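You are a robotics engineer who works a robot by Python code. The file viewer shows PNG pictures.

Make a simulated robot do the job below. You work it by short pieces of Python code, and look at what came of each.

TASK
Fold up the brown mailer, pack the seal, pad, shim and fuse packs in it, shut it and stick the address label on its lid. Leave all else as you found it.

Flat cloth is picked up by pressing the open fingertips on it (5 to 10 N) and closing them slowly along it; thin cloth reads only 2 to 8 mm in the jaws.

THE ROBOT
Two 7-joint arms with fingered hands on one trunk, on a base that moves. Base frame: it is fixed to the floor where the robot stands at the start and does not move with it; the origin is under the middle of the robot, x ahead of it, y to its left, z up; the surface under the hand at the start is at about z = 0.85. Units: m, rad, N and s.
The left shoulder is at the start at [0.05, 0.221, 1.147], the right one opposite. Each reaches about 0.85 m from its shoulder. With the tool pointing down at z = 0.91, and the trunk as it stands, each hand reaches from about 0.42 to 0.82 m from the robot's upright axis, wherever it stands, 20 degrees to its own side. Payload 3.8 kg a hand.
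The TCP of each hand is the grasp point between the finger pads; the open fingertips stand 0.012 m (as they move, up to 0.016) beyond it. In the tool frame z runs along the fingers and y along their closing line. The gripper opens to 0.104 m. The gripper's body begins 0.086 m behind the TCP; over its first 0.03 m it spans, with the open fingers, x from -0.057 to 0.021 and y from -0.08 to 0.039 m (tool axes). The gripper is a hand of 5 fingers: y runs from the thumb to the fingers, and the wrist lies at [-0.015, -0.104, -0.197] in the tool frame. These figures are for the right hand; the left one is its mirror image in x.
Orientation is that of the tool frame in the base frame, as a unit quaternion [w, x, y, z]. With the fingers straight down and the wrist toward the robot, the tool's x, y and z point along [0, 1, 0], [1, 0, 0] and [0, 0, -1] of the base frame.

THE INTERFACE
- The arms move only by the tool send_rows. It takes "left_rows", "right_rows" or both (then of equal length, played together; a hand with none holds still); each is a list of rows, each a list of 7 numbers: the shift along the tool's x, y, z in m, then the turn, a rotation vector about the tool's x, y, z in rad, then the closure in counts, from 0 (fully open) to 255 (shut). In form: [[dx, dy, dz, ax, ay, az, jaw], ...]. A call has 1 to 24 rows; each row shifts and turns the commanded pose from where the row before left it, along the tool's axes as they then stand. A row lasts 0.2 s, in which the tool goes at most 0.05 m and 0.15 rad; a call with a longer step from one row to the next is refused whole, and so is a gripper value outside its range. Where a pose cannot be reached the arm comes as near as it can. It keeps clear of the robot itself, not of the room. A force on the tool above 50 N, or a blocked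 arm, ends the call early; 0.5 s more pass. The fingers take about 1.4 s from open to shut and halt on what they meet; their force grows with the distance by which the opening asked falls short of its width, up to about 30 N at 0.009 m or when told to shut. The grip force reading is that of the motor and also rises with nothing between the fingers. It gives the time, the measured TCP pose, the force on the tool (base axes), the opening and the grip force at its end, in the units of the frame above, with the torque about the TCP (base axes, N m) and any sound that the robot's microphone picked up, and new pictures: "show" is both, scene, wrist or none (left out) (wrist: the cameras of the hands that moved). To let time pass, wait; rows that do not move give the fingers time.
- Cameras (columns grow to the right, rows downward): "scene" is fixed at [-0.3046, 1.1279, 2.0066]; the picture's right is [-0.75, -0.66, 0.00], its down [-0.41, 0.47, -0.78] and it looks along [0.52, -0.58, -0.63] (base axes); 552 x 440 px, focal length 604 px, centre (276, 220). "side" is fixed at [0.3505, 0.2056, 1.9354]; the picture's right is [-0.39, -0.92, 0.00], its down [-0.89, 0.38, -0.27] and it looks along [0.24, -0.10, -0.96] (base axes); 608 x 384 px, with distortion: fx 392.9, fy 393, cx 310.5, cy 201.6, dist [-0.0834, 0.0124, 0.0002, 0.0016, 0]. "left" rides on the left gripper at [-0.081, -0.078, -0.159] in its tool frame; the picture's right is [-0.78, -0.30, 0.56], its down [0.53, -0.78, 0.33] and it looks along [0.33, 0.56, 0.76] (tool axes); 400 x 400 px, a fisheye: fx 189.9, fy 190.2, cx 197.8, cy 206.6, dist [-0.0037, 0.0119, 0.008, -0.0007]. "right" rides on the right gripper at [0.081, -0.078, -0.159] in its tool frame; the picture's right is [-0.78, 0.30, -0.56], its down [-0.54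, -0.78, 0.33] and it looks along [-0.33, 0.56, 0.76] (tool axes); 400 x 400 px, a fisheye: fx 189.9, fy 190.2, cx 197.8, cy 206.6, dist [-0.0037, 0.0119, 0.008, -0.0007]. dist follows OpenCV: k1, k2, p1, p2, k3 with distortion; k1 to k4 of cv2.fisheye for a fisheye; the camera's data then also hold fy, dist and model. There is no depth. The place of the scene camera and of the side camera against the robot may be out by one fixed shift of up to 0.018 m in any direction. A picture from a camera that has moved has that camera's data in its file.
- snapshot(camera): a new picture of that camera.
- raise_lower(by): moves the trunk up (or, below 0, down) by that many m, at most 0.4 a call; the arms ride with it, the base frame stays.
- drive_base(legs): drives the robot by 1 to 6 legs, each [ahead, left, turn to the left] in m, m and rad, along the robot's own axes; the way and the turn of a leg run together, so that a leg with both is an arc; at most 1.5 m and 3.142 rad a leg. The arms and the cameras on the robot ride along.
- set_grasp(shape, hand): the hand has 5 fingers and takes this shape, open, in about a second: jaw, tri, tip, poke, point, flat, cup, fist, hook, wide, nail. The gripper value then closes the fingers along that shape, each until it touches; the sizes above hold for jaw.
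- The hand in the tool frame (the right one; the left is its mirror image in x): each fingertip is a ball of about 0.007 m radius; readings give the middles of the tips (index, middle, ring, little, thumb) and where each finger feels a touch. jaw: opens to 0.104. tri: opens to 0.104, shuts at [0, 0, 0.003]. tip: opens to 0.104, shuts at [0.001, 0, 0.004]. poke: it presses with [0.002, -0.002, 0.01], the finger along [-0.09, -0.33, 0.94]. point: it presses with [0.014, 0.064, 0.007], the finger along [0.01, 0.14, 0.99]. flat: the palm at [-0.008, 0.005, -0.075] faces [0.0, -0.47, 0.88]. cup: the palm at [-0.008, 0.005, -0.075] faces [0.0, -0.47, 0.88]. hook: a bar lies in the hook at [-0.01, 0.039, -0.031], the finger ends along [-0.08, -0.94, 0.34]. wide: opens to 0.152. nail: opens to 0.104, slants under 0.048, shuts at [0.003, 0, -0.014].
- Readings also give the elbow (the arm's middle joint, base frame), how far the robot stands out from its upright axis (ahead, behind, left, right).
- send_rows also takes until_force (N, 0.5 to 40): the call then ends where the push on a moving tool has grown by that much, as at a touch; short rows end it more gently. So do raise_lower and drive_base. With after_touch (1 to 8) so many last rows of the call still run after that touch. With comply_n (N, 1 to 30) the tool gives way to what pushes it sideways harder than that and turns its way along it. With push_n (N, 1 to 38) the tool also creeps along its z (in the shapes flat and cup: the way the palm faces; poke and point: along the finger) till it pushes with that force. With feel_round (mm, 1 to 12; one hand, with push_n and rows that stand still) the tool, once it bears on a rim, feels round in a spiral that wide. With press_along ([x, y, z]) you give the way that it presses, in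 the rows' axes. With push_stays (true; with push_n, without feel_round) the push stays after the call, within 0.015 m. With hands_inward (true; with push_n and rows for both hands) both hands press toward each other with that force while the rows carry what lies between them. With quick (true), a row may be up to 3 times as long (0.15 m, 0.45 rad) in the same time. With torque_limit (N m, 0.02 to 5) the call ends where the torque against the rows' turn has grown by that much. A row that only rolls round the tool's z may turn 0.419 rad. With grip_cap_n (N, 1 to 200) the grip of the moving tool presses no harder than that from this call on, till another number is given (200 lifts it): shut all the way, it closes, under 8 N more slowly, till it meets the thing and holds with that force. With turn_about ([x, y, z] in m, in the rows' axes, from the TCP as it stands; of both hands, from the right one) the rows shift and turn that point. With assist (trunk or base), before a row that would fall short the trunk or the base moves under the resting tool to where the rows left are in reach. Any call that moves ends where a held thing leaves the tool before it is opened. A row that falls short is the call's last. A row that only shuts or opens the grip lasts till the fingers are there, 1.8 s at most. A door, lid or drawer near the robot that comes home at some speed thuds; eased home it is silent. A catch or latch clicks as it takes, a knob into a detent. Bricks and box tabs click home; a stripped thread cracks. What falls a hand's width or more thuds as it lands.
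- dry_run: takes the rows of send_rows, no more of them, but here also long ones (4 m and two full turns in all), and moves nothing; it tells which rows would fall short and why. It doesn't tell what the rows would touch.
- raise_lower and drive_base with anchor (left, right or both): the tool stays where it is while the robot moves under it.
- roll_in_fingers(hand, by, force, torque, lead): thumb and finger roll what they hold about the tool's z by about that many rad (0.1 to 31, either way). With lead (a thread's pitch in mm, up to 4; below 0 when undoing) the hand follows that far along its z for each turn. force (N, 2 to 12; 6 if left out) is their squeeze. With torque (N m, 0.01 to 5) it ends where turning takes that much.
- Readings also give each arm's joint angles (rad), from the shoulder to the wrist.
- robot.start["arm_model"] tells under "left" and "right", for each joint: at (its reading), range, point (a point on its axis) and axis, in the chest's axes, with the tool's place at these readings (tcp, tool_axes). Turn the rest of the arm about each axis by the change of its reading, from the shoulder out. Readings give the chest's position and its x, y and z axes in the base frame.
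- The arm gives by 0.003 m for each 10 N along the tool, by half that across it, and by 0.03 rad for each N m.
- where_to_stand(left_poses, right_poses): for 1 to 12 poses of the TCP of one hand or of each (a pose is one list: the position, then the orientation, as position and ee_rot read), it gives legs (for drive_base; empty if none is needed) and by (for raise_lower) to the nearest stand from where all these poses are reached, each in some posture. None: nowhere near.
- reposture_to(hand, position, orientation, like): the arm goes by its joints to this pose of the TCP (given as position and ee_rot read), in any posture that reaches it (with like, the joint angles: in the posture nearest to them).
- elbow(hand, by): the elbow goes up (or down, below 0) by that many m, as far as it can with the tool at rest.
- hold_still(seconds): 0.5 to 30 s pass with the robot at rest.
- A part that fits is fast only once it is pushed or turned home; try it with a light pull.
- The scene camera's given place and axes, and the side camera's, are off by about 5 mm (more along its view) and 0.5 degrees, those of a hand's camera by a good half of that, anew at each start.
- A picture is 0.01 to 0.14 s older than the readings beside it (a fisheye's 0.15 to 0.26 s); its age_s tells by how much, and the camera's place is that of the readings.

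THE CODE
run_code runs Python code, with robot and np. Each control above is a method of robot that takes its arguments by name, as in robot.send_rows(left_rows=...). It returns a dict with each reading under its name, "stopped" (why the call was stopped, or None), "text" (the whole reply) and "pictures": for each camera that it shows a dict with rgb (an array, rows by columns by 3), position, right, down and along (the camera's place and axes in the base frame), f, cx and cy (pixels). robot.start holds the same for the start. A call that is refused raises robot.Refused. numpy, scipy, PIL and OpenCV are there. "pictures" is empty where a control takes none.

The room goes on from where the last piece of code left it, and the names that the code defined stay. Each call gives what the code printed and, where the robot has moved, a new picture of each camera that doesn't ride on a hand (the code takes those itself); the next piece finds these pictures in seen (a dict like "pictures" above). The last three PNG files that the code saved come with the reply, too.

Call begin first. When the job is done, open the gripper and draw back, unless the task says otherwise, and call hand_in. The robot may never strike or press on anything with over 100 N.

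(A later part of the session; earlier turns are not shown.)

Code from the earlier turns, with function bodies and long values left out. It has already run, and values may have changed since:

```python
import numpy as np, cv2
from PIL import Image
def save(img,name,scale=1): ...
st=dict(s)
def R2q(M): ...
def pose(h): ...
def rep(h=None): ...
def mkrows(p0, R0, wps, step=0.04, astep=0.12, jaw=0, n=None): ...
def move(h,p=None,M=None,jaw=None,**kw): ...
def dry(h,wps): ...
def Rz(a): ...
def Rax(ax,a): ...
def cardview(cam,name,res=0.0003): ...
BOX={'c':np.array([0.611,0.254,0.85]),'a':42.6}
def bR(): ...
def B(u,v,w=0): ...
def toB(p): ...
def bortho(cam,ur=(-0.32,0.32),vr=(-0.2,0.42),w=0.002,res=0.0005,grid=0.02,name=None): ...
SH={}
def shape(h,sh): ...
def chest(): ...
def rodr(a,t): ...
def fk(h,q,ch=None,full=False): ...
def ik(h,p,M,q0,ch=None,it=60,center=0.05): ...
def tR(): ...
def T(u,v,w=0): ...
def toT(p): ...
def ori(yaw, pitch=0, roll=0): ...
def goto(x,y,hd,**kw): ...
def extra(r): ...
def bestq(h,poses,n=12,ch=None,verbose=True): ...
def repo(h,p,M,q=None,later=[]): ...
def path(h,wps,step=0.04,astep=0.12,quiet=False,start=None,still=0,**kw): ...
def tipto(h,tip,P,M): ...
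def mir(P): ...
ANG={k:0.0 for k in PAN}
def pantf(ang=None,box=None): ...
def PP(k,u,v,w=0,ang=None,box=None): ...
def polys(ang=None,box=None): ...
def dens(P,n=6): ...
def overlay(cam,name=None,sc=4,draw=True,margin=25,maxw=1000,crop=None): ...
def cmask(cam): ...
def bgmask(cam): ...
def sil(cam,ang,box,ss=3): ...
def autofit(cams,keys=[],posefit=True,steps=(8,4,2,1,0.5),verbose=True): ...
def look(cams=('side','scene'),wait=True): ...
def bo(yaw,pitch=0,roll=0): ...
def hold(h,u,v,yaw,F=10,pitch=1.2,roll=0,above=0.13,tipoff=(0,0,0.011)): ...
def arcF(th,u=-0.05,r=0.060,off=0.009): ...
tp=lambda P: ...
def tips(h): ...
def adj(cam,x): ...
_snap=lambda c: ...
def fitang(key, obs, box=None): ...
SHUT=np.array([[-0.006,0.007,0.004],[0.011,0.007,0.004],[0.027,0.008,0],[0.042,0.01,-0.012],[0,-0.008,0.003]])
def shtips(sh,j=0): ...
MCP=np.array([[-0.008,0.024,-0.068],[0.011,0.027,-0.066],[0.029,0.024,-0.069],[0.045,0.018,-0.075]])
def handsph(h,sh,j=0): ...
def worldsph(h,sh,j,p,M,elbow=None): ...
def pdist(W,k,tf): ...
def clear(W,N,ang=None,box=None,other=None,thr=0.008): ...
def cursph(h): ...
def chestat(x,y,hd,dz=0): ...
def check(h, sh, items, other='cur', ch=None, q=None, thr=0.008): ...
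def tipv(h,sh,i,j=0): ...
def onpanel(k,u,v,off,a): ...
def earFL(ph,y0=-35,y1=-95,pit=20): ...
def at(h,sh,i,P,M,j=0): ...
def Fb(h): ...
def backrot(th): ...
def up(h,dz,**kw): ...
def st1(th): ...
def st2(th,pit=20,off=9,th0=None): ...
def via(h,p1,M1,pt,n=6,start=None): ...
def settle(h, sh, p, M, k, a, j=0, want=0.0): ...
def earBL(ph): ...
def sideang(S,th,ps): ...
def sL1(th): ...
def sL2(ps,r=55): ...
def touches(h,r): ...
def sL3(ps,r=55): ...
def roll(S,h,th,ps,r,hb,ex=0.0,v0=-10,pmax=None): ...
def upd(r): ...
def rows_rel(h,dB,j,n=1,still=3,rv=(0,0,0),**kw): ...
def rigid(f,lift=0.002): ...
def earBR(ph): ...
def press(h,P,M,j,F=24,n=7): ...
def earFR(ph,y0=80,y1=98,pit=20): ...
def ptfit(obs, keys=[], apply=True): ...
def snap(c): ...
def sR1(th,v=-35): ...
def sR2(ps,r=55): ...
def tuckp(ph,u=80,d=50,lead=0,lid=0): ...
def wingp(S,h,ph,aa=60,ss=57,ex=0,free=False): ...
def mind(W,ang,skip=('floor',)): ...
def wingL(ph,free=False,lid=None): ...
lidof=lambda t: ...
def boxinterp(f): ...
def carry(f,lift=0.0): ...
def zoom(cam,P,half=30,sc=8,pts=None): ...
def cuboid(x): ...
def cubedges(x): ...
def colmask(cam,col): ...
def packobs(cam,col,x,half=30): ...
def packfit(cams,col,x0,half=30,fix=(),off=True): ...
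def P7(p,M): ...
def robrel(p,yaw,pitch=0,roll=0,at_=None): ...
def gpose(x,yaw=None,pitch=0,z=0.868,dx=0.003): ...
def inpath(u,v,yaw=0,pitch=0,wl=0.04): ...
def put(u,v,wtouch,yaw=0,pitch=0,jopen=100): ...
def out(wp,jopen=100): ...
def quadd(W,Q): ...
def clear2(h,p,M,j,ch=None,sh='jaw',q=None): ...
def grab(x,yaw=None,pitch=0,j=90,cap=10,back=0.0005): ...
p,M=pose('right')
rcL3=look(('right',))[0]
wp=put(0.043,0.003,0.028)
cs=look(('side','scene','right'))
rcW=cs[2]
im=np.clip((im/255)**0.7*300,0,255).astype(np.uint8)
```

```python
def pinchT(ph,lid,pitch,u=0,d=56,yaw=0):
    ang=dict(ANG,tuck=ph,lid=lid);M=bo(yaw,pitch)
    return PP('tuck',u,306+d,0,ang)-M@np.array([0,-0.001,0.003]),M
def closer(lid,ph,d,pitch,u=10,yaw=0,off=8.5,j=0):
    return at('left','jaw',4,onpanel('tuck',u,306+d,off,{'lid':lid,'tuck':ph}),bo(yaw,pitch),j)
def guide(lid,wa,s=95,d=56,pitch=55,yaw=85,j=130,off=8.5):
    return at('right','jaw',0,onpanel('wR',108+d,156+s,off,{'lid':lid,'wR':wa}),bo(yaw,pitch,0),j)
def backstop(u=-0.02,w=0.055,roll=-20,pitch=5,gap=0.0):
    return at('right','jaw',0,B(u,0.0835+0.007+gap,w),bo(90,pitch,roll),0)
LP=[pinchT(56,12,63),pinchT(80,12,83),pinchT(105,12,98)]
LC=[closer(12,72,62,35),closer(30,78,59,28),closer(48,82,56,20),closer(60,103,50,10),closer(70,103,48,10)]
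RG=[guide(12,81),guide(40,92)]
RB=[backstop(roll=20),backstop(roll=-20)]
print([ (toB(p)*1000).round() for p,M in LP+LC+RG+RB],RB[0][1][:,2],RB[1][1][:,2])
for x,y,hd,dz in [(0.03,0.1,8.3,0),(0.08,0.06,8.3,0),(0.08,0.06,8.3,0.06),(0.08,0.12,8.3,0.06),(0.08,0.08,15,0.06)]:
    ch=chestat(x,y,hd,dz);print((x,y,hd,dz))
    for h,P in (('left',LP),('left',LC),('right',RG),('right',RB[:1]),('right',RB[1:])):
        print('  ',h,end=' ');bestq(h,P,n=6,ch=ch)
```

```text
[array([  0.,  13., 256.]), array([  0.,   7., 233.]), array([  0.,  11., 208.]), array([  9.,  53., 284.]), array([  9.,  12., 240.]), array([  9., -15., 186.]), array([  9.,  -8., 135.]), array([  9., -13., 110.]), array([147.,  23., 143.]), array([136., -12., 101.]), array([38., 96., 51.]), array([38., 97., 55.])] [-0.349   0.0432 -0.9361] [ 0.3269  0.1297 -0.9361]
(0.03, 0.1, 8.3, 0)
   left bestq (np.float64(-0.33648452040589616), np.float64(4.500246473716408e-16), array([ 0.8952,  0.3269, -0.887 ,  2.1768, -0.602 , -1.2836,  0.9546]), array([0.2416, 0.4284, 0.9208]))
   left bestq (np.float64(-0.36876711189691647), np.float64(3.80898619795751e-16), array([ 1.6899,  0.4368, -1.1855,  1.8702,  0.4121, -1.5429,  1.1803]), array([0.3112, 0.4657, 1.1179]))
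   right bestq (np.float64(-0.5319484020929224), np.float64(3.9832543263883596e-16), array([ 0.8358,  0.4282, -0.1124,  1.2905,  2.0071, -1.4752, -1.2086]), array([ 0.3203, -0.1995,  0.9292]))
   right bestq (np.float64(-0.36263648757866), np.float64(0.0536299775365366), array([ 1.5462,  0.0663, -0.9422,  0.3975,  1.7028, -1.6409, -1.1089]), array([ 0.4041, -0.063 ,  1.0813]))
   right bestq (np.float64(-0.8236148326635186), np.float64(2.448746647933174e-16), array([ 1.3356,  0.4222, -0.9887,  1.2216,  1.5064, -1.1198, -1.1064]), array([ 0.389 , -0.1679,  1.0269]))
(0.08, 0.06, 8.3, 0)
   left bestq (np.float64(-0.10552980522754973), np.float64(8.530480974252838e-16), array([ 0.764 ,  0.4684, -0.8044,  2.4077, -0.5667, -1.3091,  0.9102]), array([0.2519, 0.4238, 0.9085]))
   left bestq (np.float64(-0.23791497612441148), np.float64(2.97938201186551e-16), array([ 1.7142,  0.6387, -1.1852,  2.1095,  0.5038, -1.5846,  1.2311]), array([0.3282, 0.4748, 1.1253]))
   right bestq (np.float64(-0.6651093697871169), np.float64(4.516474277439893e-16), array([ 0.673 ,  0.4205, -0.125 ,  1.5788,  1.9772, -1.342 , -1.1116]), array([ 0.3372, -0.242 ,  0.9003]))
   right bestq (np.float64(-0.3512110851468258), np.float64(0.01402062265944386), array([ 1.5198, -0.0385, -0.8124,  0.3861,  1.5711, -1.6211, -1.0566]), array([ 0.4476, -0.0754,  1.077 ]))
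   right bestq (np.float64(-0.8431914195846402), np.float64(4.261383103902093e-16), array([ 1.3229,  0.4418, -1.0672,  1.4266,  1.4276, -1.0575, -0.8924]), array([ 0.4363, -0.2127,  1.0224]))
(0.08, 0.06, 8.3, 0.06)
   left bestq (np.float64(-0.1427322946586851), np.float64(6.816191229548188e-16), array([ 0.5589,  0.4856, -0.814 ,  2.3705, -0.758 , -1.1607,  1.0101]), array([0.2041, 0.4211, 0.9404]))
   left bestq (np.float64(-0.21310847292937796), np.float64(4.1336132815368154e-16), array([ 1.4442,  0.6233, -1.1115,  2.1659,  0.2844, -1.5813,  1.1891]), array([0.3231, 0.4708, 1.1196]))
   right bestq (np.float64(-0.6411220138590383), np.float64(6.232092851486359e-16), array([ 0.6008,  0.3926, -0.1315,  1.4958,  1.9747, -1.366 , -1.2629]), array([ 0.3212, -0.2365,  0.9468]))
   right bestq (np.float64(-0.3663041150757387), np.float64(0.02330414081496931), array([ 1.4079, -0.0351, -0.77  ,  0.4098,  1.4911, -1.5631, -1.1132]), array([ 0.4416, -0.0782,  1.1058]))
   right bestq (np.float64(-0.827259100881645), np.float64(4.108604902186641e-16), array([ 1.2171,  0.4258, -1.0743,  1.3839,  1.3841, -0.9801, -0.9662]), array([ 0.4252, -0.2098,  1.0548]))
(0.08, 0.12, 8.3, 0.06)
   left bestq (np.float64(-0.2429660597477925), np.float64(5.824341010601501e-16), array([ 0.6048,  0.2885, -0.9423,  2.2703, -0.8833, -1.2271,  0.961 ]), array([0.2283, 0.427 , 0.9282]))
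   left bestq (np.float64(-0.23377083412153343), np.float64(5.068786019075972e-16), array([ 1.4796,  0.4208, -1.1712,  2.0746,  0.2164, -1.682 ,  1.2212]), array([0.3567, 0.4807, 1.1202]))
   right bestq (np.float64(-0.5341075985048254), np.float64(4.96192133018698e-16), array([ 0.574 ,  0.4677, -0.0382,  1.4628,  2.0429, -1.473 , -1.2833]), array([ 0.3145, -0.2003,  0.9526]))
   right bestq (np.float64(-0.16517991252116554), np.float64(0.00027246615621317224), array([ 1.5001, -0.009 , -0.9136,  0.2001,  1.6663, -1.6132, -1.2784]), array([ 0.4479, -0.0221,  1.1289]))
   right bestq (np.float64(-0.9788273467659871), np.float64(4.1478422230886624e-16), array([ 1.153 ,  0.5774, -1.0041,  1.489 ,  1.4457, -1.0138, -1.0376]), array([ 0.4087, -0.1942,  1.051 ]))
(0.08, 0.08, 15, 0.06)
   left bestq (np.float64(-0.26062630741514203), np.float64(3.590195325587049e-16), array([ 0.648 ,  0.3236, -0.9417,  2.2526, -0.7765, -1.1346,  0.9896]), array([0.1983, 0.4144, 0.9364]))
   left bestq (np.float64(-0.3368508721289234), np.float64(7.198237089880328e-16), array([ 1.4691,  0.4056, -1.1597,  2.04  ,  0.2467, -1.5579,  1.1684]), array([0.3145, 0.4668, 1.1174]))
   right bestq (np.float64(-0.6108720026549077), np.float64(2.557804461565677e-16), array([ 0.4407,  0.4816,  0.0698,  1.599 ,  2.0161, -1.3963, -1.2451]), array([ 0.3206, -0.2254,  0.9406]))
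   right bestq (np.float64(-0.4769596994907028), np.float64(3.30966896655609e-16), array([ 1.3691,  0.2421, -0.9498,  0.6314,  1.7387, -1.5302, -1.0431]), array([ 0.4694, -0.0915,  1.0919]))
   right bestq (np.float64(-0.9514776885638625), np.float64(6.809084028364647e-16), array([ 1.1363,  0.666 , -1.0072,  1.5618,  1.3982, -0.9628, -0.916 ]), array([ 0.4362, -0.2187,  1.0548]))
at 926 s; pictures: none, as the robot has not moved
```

```python
def backstop(u=0.0,w=0.058,roll=10,pitch=30,yaw=90,j=100,gap=0.0,ang=None):
    p,M=at('right','jaw',0,B(u,0.095,w),bo(yaw,pitch,roll),j)
    return settle('right','jaw',p,M,'back',ang or {},j,gap)
def closer(lid,ph,d,pitch,u=30,yaw=0,off=8.5,j=60):
    return at('left','jaw',4,onpanel('tuck',u,306+d,off,{'lid':lid,'tuck':ph}),bo(yaw,pitch),j)
LP=[pinchT(56,12,63,yaw=-10),pinchT(80,12,83,yaw=-10),pinchT(105,12,98,yaw=-10)]
LC=[closer(12,72,62,35),closer(30,78,59,28),closer(48,82,56,20),closer(60,103,50,14),closer(70,103,48,12)]
RB=[backstop()]
for x,y,hd,dz in [(0.04,0.1,12,0.0),(0.06,0.1,15,0.03),(0.05,0.14,15,0.03),(0.03,0.12,20,0.03)]:
    ch=chestat(x,y,hd,dz);print((x,y,hd,dz))
    for h,P in (('left',LP),('left',LC),('right',RG),('right',RB)):
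        print('  ',h,end=' ');q_=bestq(h,P,n=5,ch=ch)
ch=chestat(0.05,0.12,15,0.03)
qL=bestq('left',LC,n=5,ch=ch);qR=bestq('right',RB,n=5,ch=ch)
oth=worldsph('right','jaw',100,*RB[0])
print(clear(*oth,dict(ANG,lid=48,tuck=82),thr=0.015))
for (lid,ph),(p,M) in zip([(12,72),(30,78),(48,82),(60,103),(70,103)],LC):
    check('left','jaw',[(str((lid,ph)),p,M,60,{'lid':lid,'tuck':ph})],other=oth,ch=ch,q=qL,thr=0.02)
for (p,M),ph in zip(LP,(56,80,105)):
    check('left','jaw',[(str(ph),p,M,255,{'tuck':ph})],other=None,ch=ch,thr=0.03,q=np.array([0.648,0.3236,-0.9417,2.2526,-0.7765,-1.1346,0.9896]))
for (p,M),a in zip(RG,({'lid':12,'wR':81},{'lid':40,'wR':92})):
    check('right','jaw',[(str(a),p,M,130,a)],other=worldsph('left','jaw',60,*closer(a['lid'],80,58,25)),ch=ch,thr=0.02,q=np.array([0.44,0.48,0.07,1.6,2.0,-1.4,-1.25]))
```

```text
(0.04, 0.1, 12, 0.0)
   left bestq (np.float64(-0.30104224211553543), np.float64(4.448573077912413e-16), array([ 0.9118,  0.4107, -0.8829,  2.2122, -0.4137, -1.0868,  0.9805]), array([0.2237, 0.4642, 0.9295]))
   left bestq (np.float64(-0.34914485570972653), np.float64(3.166342748188741e-16), array([ 1.7036,  0.3163, -1.2236,  1.8507,  0.394 , -1.5665,  1.2192]), array([0.314 , 0.4517, 1.1202]))
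   right bestq (np.float64(-0.5503419494070199), np.float64(5.033036419151341e-16), array([ 0.7168,  0.4898, -0.0154,  1.4195,  2.0224, -1.4568, -1.1677]), array([ 0.3249, -0.2044,  0.9162]))
   right bestq (np.float64(-0.5383898102449536), np.float64(3.5078955182767116e-16), array([ 1.2674,  0.2534, -0.5877,  0.6439,  1.7976, -1.4687, -1.2812]), array([ 0.413 , -0.1041,  1.0121]))
(0.06, 0.1, 15, 0.03)
   left bestq (np.float64(-0.28406655720390983), np.float64(6.184221345624665e-16), array([ 0.7951,  0.372 , -0.9121,  2.2292, -0.5132, -1.0229,  0.9765]), array([0.206 , 0.4566, 0.934 ]))
   left bestq (np.float64(-0.32449664941992595), np.float64(5.537937825930958e-16), array([ 1.6027,  0.2732, -1.2217,  1.9102,  0.3023, -1.5847,  1.2203]), array([0.3193, 0.4538, 1.1211]))
   right bestq (np.float64(-0.5649753290412594), np.float64(4.55269511802651e-16), array([ 0.5339,  0.5168,  0.0867,  1.5359,  2.0375, -1.4422, -1.1984]), array([ 0.3225, -0.2093,  0.9255]))
   right bestq (np.float64(-0.603807498248299), np.float64(2.4944397357064813e-16), array([ 1.0813,  0.3867, -0.556 ,  0.9084,  1.8161, -1.4033, -1.2189]), array([ 0.4216, -0.1298,  1.0015]))
(0.05, 0.14, 15, 0.03)
   left bestq (np.float64(-0.37756763495397294), np.float64(5.647032229090189e-16), array([ 0.854 ,  0.2564, -0.9952,  2.1357, -0.5778, -1.0725,  0.9968]), array([0.2205, 0.4677, 0.9373]))
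   left bestq (np.float64(-0.31685437062465893), np.float64(5.055650917582458e-16), array([ 1.6394,  0.1441, -1.2614,  1.7931,  0.2866, -1.5923,  1.2524]), array([0.3242, 0.4585, 1.1301]))
   right bestq (np.float64(-0.4823200624193993), np.float64(4.4037547682779337e-16), array([ 0.5552,  0.5653,  0.1303,  1.4457,  2.082 , -1.5248, -1.2302]), array([ 0.3175, -0.1815,  0.9355]))
   right bestq (np.float64(-0.5375024193161315), np.float64(5.24350557727669e-16), array([ 1.0927,  0.4368, -0.534 ,  0.8597,  1.8435, -1.4696, -1.2698]), array([ 0.413 , -0.1042,  1.0077]))
(0.03, 0.12, 20, 0.03)
   left bestq (np.float64(-0.4914671070707217), np.float64(3.66180048404848e-16), array([ 0.9226,  0.2176, -1.0134,  2.0218, -0.519 , -0.9707,  1.031 ]), array([0.1894, 0.4557, 0.9495]))
   left bestq (np.float64(-0.4229908037764991), np.float64(4.167849264817859e-16), array([ 1.6485,  0.0778, -1.267 ,  1.675 ,  0.3028, -1.4634,  1.2117]), array([0.2826, 0.4431, 1.1326]))
   right bestq (np.float64(-0.49622845505330027), np.float64(3.1177061400306867e-16), array([ 0.5196,  0.5844,  0.2078,  1.4407,  2.0689, -1.5109, -1.2296]), array([ 0.3177, -0.1864,  0.9354]))
   right bestq (np.float64(-0.5423004173849109), np.float64(4.10176481148075e-16), array([ 1.0905,  0.4789, -0.4827,  0.8209,  1.8323, -1.4648, -1.2782]), array([ 0.4132, -0.1048,  1.0111]))
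bestq (np.float64(-0.32677590472547946), np.float64(5.543932248959624e-16), array([ 1.6181,  0.2022, -1.239 ,  1.8345,  0.2892, -1.5781,  1.2288]), array([0.318 , 0.4546, 1.1247]))
bestq (np.float64(-0.5606990862044963), np.float64(4.165676160299547e-16), array([ 1.1082,  0.3977, -0.5443,  0.8409,  1.8255, -1.4464, -1.2621]), array([ 0.4154, -0.1122,  1.0087]))
['back-th 0', 'eBR-th 0', 'lid-th 1', 'wR-th 1', 'sR-th 6', 'tR-th 10', 'iR-th 9', 'TABLE-tip4 12']
(12, 72) ik 0.45 ['tuck-tip4 -1']
(30, 78) ik 0.37 ['tuck-tip4 0']
(48, 82) ik 0.35 ['tuck-tip4 0']
(60, 103) ik 0.39 ['lid-tip0 10', 'tuck-tip4 0']
(70, 103) ik 0.41 ['front-tip4 12', 'lid-tip0 -2', 'tuck-tip4 -1']
56 ik 0.35 ['tuck-tip4 -3']
80 ik 0.48 ['tuck-tip4 -2']
105 ik 0.74 ['front-flange 29', 'tuck-tip4 -2', 'TABLE-wrist 27']
{'lid': 12, 'wR': 81} ik 0.50 ['wR-tip0 0']
{'lid': 40, 'wR': 92} ik 0.53 ['lid-f2 18', 'wR-tip0 0']
at 926 s; pictures: none, as the robot has not moved
```

```python
r=path('right',[(B(0.30,-0.08,0.14),bo(10,10),130)],step=0.03,quiet=True)
r=goto(0.03,0.11,16)
rep('right');rep('left')
pv,Mv=B(-0.19,-0.06,0.075),bo(0)
wl=[(B(-0.33,-0.10,0.15),bo(0,10),130),(pv,Mv,130)]
print(dry('left',wl))
q=np.array(st['left_joint angles'])
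for p,M,j in wl:
    q,e,mg,el=ik('left',p,M,q,None,center=0.02);print(e,mg,q.round(2),el)
print(st['left_joint angles'])
```

```text
[0.0259, 0.1105, 0.286] None
right p [ 0.5863 -0.0752  0.9895] z [ 0.16  0.07 -0.98] y [0.89 0.41 0.17] F [0.3, -0.3, 0.0] gap 0.0506 gf 0.1
left p [0.2248 0.7474 1.0011] z [ 0.31  0.15 -0.94] y [0.85 0.41 0.34] F [0.3, -0.7, 0.4] gap 0.0967 gf 0.0
every row is in reach
left fingertips at the last pose, as now bent (base frame): [[0.545, 0.374, 0.921], [0.544, 0.391, 0.92], [0.543, 0.408, 0.924], [0.538, 0.423, 0.943], [0.427, 0.365, 0.922]]
2.2071072146558667e-16 0.2596152895502657 [-0.36  1.69  0.64  2.25  1.19 -0.94  0.77] [-0.0144  0.6274  1.163 ]
4.423127098175068e-16 0.19346465787346467 [-0.74  2.37  0.81  2.09  1.18 -0.84  1.32] [0.1498 0.5706 1.2519]
[-0.66, 0.787, 1.312, 2.126, 1.333, -1.091, -0.073]
at 933 s; pictures: scene, side
```

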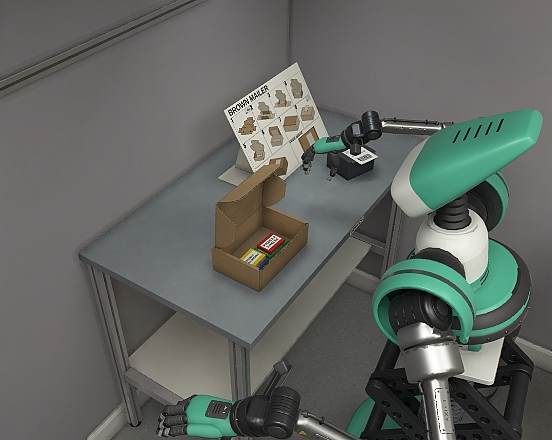

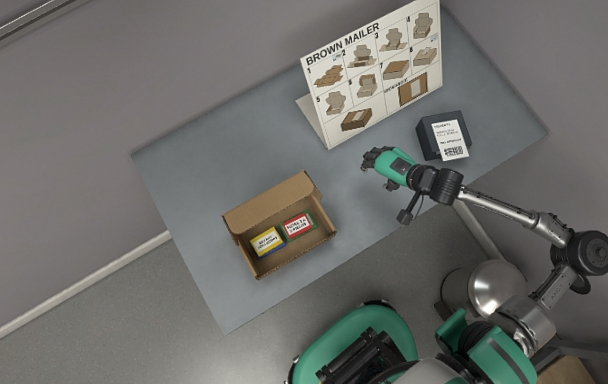

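```python
p1,M1=B(-0.37,-0.05,0.17),bo(0,15)
q,e,mg,el=ik('left',p1,M1,np.array([0.7,1.0,-0.5,2.0,0.9,-1.1,0.4]),None,center=0.02);print(q,e,mg,el)
r=repo('left',p1,M1,q)
r=path('left',[(B(-0.195,-0.06,0.075),bo(0),130)],step=0.03,still=2);print(st['left_joint angles'],st['left_elbow'])
cs=look(('side','scene','left','right'));lcW=cs[2]
overlay(cs[2],'b.png',sc=5,crop=(120,10,330,220))
im=lcW['rgb'][80:170,170:260].astype(float);im=np.clip((im/255)**0.7*300,0,255).astype(np.uint8)
Image.fromarray(cv2.resize(im,None,fx=10,fy=10,interpolation=cv2.INTER_CUBIC)).save('a.png');print(toB(lcW['position']))
overlay(cs[3],'c.png')
```

```text
[ 0.7867  1.2441 -0.3432  2.0601  1.0671 -1.1427  0.4797] 5.8147297654602e-16 0.45315705803794204 [0.0241 0.6236 1.0614]
left p [0.4736 0.5528 1.0196] z [ 0.25  0.03 -0.97] y [0.96 0.12 0.26] F [-0.6, -0.4, 0.7] gap 0.0967 gf 0.0
[0.778, 1.232, -0.337, 2.056, 1.059, -1.15, 0.475] [0.0257, 0.623, 1.0611]
  > left joints allow a turn about the tool's z of: [3.665, -2.443]
left p [0.4843 0.3779 0.9234] z [ 0.  0. -1.] y [0.99 0.13 0.  ] F [0.3, -0.3, -0.3] gap 0.0506 gf 0.1
[0.955, 0.75, -0.738, 2.105, 0.705, -1.573, 0.763] [0.139, 0.5609, 0.986]
[-0.1143 -0.1414  0.2327]
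at 942 s; pictures: scene, side, b.png, a.png, c.png
```

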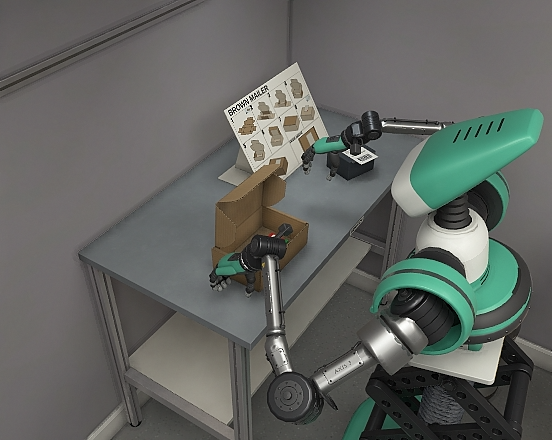

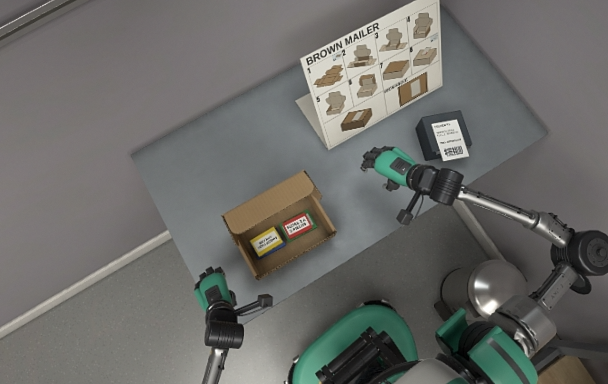

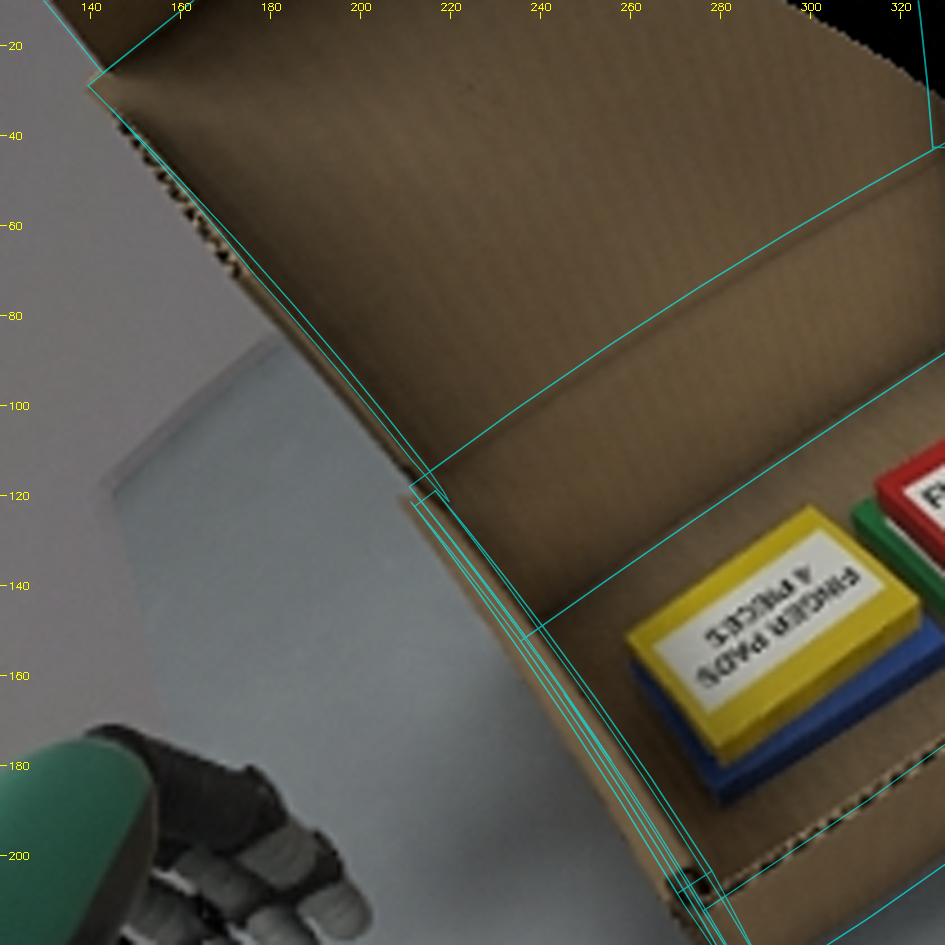

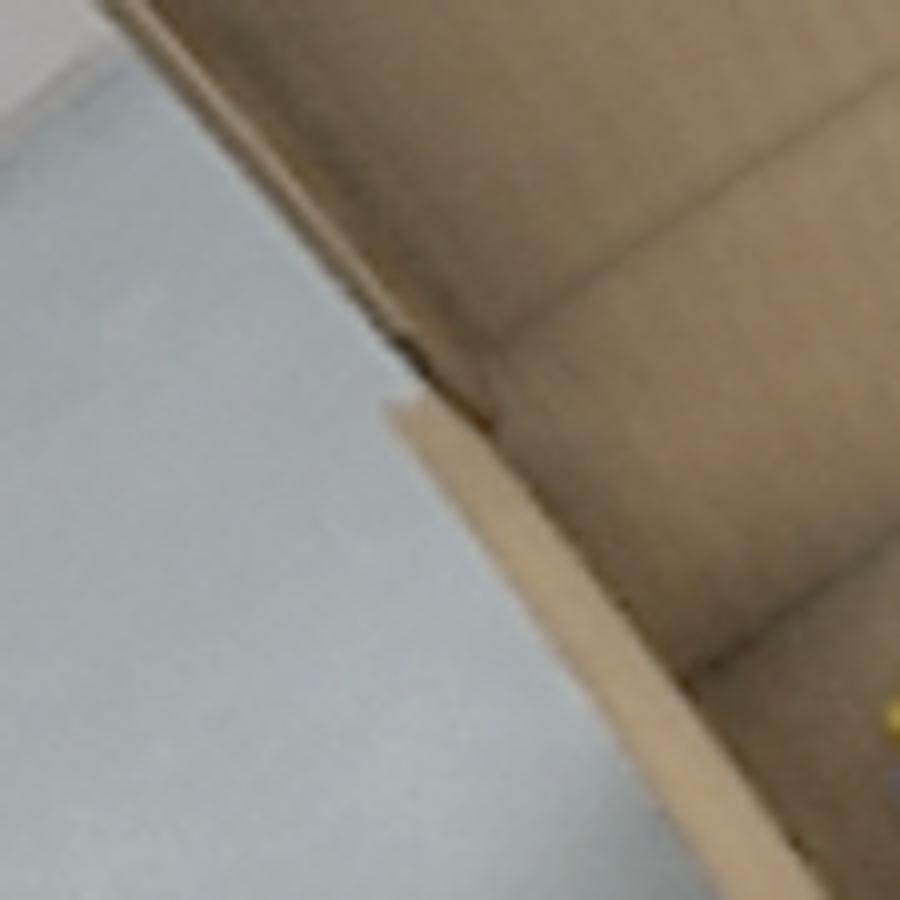

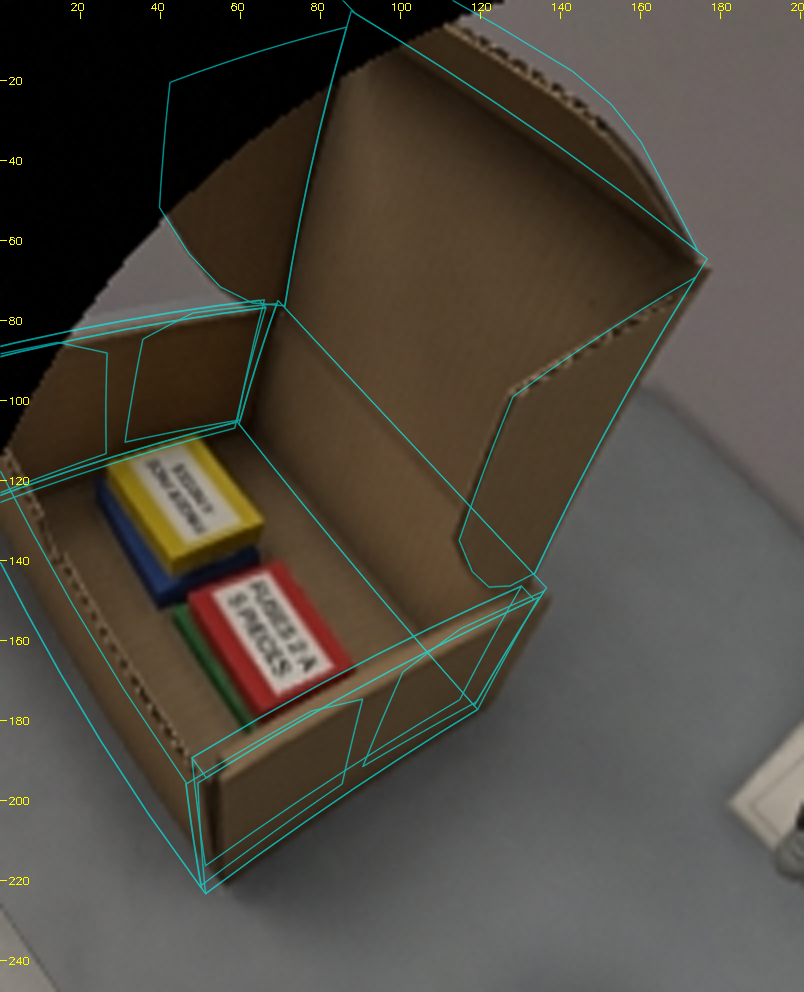

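```python
cs=look(('side','scene'),wait=False);autofit(cs,['lid','tuck'])
def pinchT(ph,lid,pitch,u=-10,d=58,yaw=-8):
    ang=dict(ANG,tuck=ph,lid=lid);M=bo(yaw,pitch)
    return PP('tuck',u,306+d,0,ang)-M@np.array([0,-0.001,0.003]),M
pp,Mp=pinchT(ANG['tuck'],ANG['lid'],63)
wl=[(B(-0.22,-0.06,0.16),bo(-10,20),130),(B(-0.17,-0.05,0.26),bo(-20,50),130),(pp-Mp[:,2]*0.042,Mp,130),(pp,Mp,130)]
check('left','jaw',[(str(i),p,M,j,{}) for i,(p,M,j) in enumerate(wl)],thr=0.025)
wb=[(*pinchT(ph,ANG['lid'],pt),255) for ph,pt in [(70,75),(85,87),(95,93),(105,98)]]
print(dry('left',wl+wb))
```

```text
fit 5852->5829 {'c': array([0.5689, 0.1925, 0.85  ]), 'a': np.float64(7.300000000000001)} T [0.2753 0.1482] {'front': 88, 'back': 85, 'eFR': 90, 'eFL': 90, 'eBR': 90, 'eBL': 90, 'lid': 12, 'tuck': 69, 'wR': 81, 'wL': 87, 'sR': 90, 'sL': 90, 'tR': 90, 'tL': 90, 'iR': 90, 'iL': 90}
0 ik 0.22 []
1 ik 0.11 []
2 ik 0.24 []
3 ik 0.38 ['tuck-tip4 22']
every row is in reach
left fingertips at the last pose, as now bent (base frame): [[0.576, 0.199, 1.092], [0.576, 0.216, 1.091], [0.573, 0.233, 1.092], [0.561, 0.248, 1.092], [0.583, 0.205, 1.026]]
at 942 s; pictures: scene, side
```

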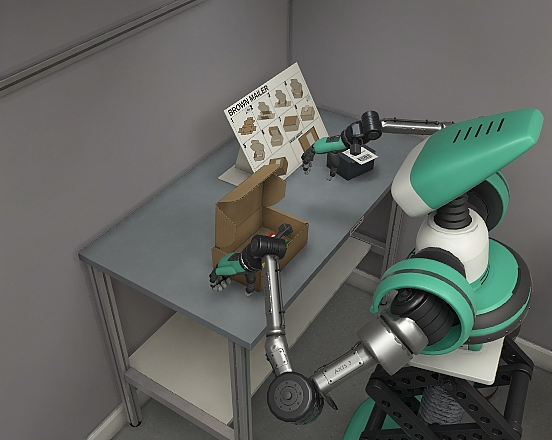

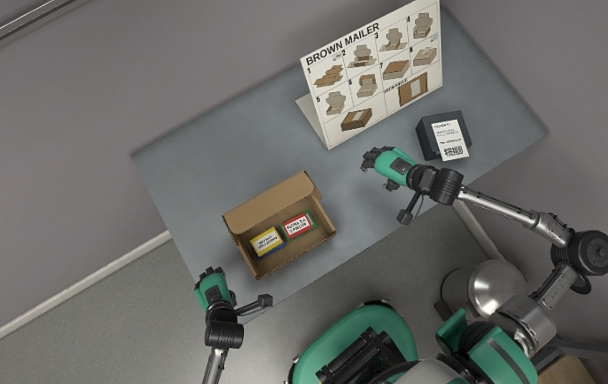

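```python
ANG['tuck']=57;ANG['lid']=12.25;BOX['c']=np.array([0.5694,0.1922,0.85])
pp,Mp=pinchT(57,12.25,66)
wl=[(B(-0.24,-0.04,0.15),bo(-10,15),130),(B(-0.19,-0.04,0.26),bo(-25,45),130),(B(-0.10,-0.04,0.275),bo(-20,62),130),(pp-Mp[:,2]*0.045,Mp,130)]
check('left','jaw',[(str(i),p,M,j,{}) for i,(p,M,j) in enumerate(wl)],thr=0.025)
r=path('left',wl,step=0.025,still=2);print(st['left_joint angles'],st['left_elbow'])
cs=look(('side','scene','left','right'))
overlay(cs[2],'a.png');overlay(cs[3],'c.png');overlay(cs[1],'b.png')
```

```text
0 ik 0.36 []
1 ik 0.23 []
2 ik 0.12 []
3 ik 0.25 []
  > left joints allow a turn about the tool's z of: [5.411, -0.698]
left p [0.5391 0.206  1.1268] z [ 0.91 -0.02 -0.41] y [ 0.41 -0.01  0.91] F [0.3, 1.2, -0.6] gap 0.0509 gf 0.1
[0.682, 0.176, -0.787, 2.267, -0.517, -1.009, 0.724] [0.167, 0.4125, 0.8884]
at 946 s; pictures: scene, side, a.png, c.png, b.png
```

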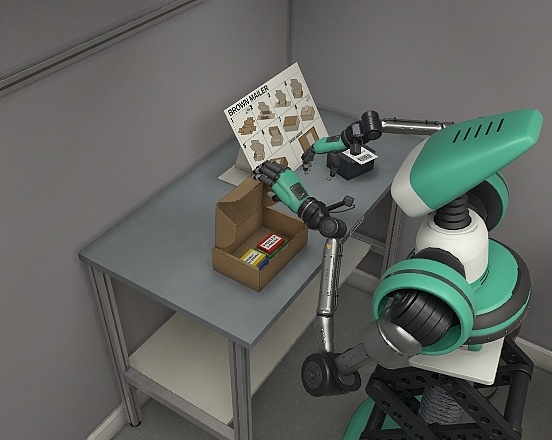

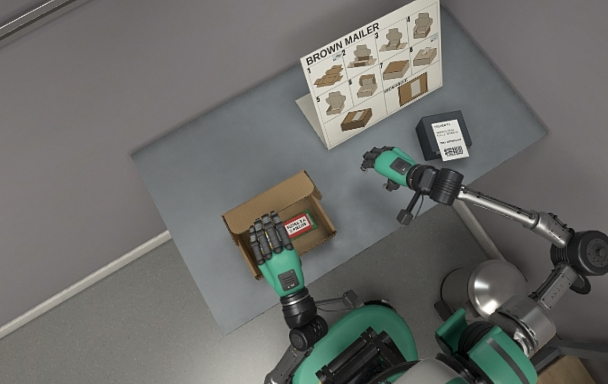

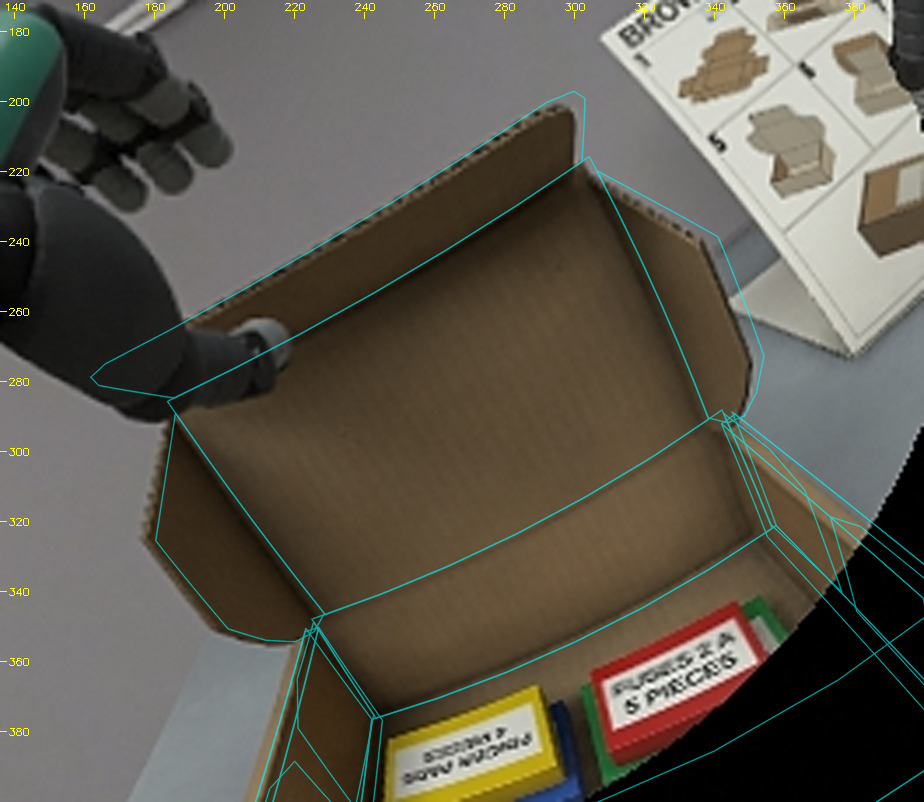

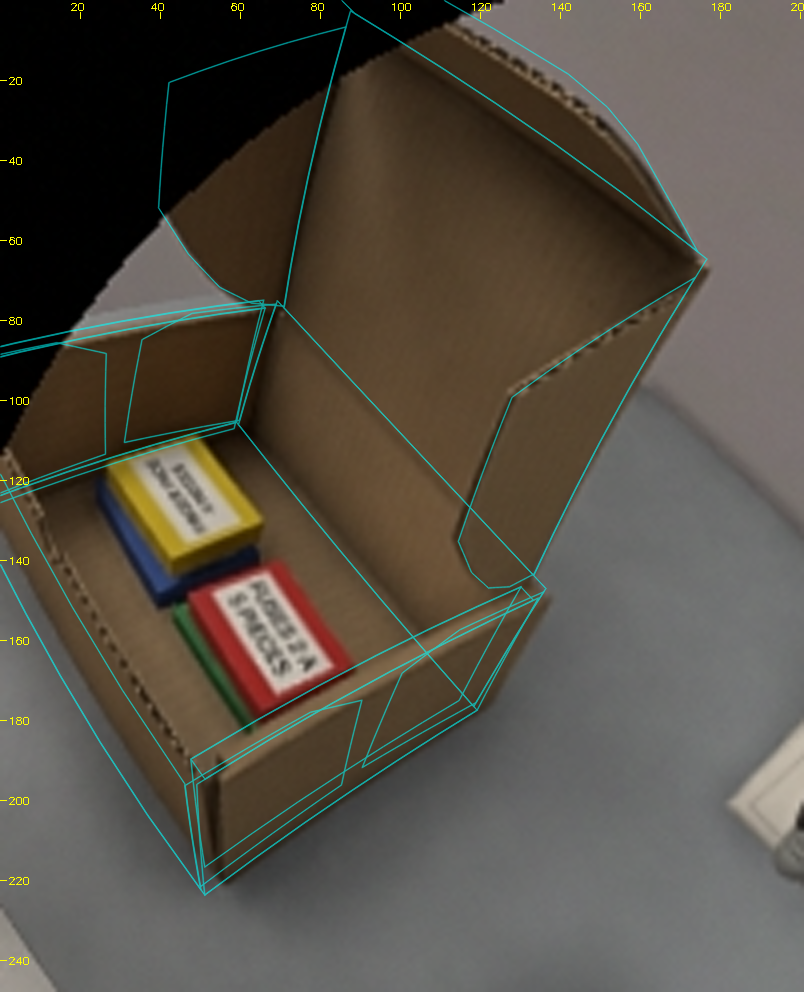

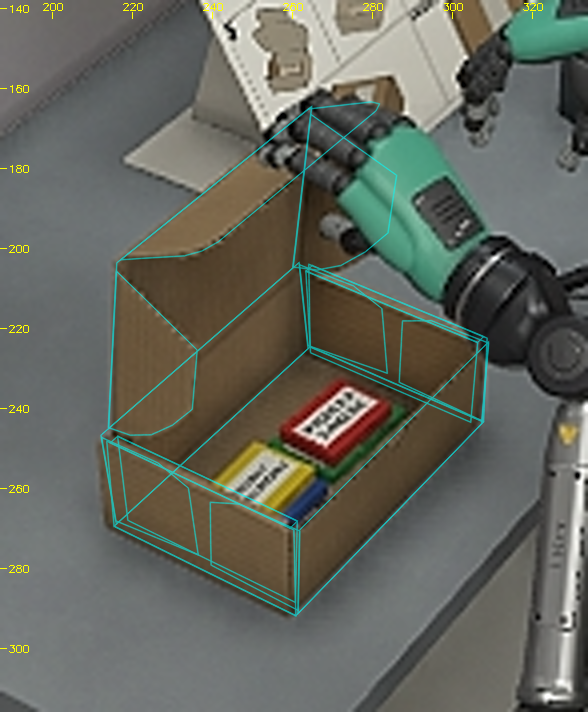

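```python
pp,Mp=pinchT(59,12.25,66,d=57)
r=path('left',[(pp,Mp,150)],step=0.012,still=2,quiet=True)
for j in (205,235,255): rows_rel('left',(0,0,0),j,n=1,still=1,grip_cap_n=14)
for ph,pt in [(72,77),(85,87)]:
    r=path('left',[(*pinchT(ph,12.25,pt,d=57),255)],step=0.004,astep=0.05,still=3,quiet=True);print(ph,Fb('left'),st['left_moment'],st['left_finger_gap'],touches('left',r),r['stopped'])
ANG['tuck']=85
cs=look(('side','scene','left','right'))
overlay(cs[2],'a.png');overlay(cs[3],'c.png');overlay(cs[1],'b.png')
```

```text
205 F [-0.1  0.1 -0.1] gap 0.0189 0.2 tcp [-10.  10. 252.] [] None
235 F [ 0.3  0.  -0. ] gap 0.0087 0.0 tcp [-10.  10. 252.] [] None
255 F [ 0.1 -0.2  0.4] gap 0.0001 14.0 tcp [-10.  11. 252.] [(0, [-3.0, 13.0, 252.0]), (1, [-21.0, 16.0, 250.0]), (2, [-37.0, 15.0, 251.0]), (3, [-53.0, 5.0, 255.0]), (4, [-10.0, 13.0, 249.0])] None
72 [ 0.3 -0.2  1.2] [0.19, 0.05, -0.01] 0.0001 [(0, [-5.0, 9.0, 242.0]), (1, [-20.0, 11.0, 242.0]), (2, [-39.0, 9.0, 243.0]), (3, [-55.0, -1.0, 245.0]), (4, [-11.0, 8.0, 239.0])] None
85 [-0.6 -0.8  2.6] [0.24, -0.03, 0.11] 0.0001 [(0, [-6.0, 6.0, 227.0]), (1, [-21.0, 9.0, 228.0]), (2, [-39.0, 8.0, 227.0]), (3, [-55.0, -2.0, 227.0]), (4, [-10.0, 5.0, 225.0])] None
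at 956 s; pictures: scene, side, a.png, c.png, b.png
```

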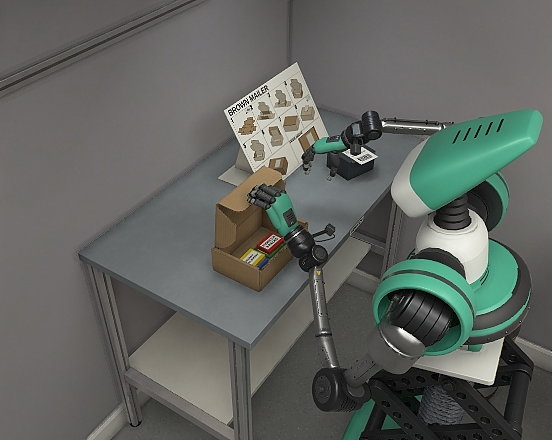

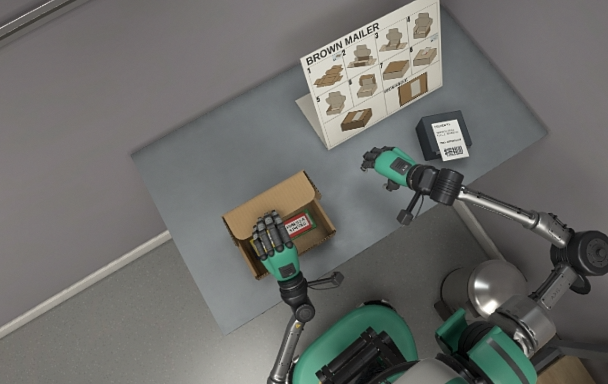

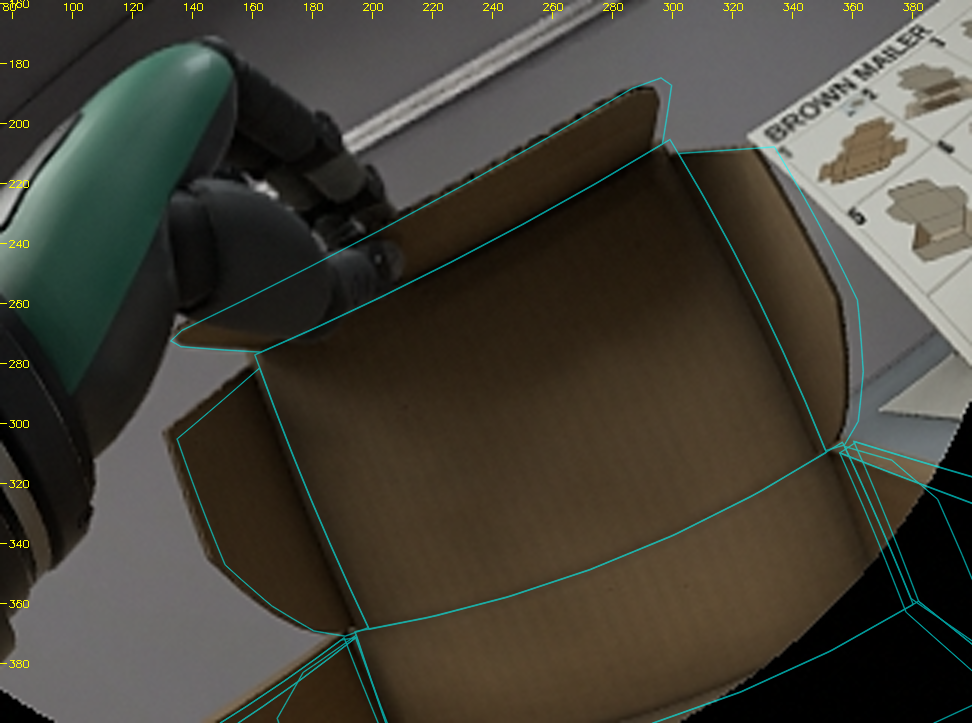

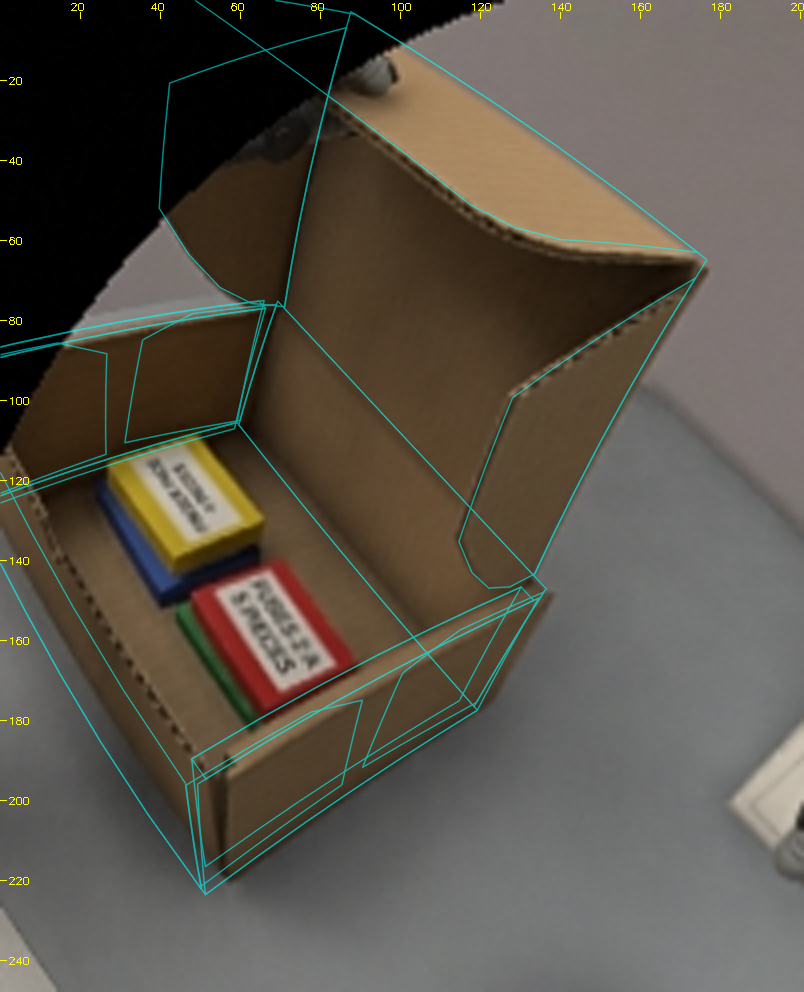

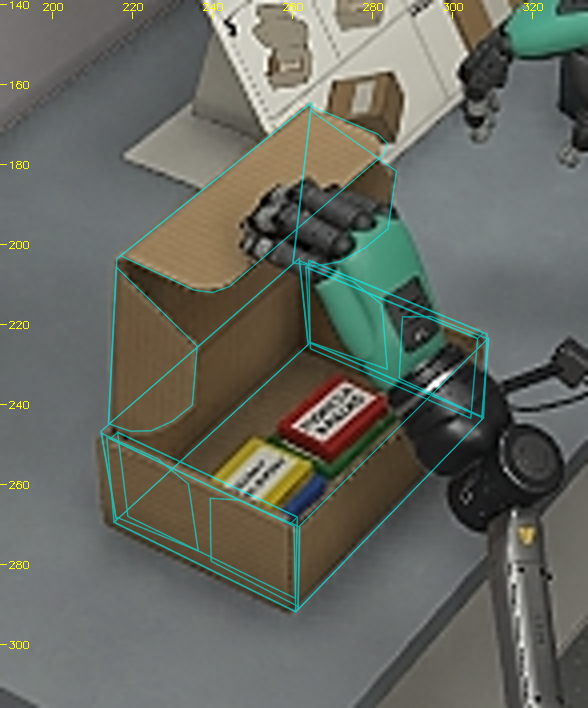

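```python
for ph,pt in [(95,93),(105,98)]:
    r=path('left',[(*pinchT(ph,12.25,pt,d=57),255)],step=0.004,astep=0.05,still=3,quiet=True);print(ph,Fb('left'),st['left_moment'],st['left_finger_gap'],touches('left',r),r['stopped'])
ANG['tuck']=105
cs=look(('side','scene','left','right'))
overlay(cs[2],'a.png');overlay(cs[3],'c.png');overlay(cs[1],'b.png');print(st['left_elbow'])
```

```text
95 [ 0.  -1.5  2.9] [0.25, 0.01, 0.14] 0.0001 [(0, [-3.0, 11.0, 219.0]), (1, [-20.0, 14.0, 218.0]), (2, [-38.0, 12.0, 218.0]), (3, [-54.0, 3.0, 217.0]), (4, [-10.0, 10.0, 215.0])] None
105 [-0.9 -1.2  3.4] [0.28, -0.06, 0.15] 0.0004 [(0, [-4.0, 13.0, 210.0]), (1, [-20.0, 16.0, 211.0]), (2, [-37.0, 14.0, 212.0]), (3, [-54.0, 5.0, 208.0]), (4, [-9.0, 12.0, 206.0])] None
[0.1504, 0.4347, 0.8798]
at 959 s; pictures: scene, side, a.png, c.png, b.png
```

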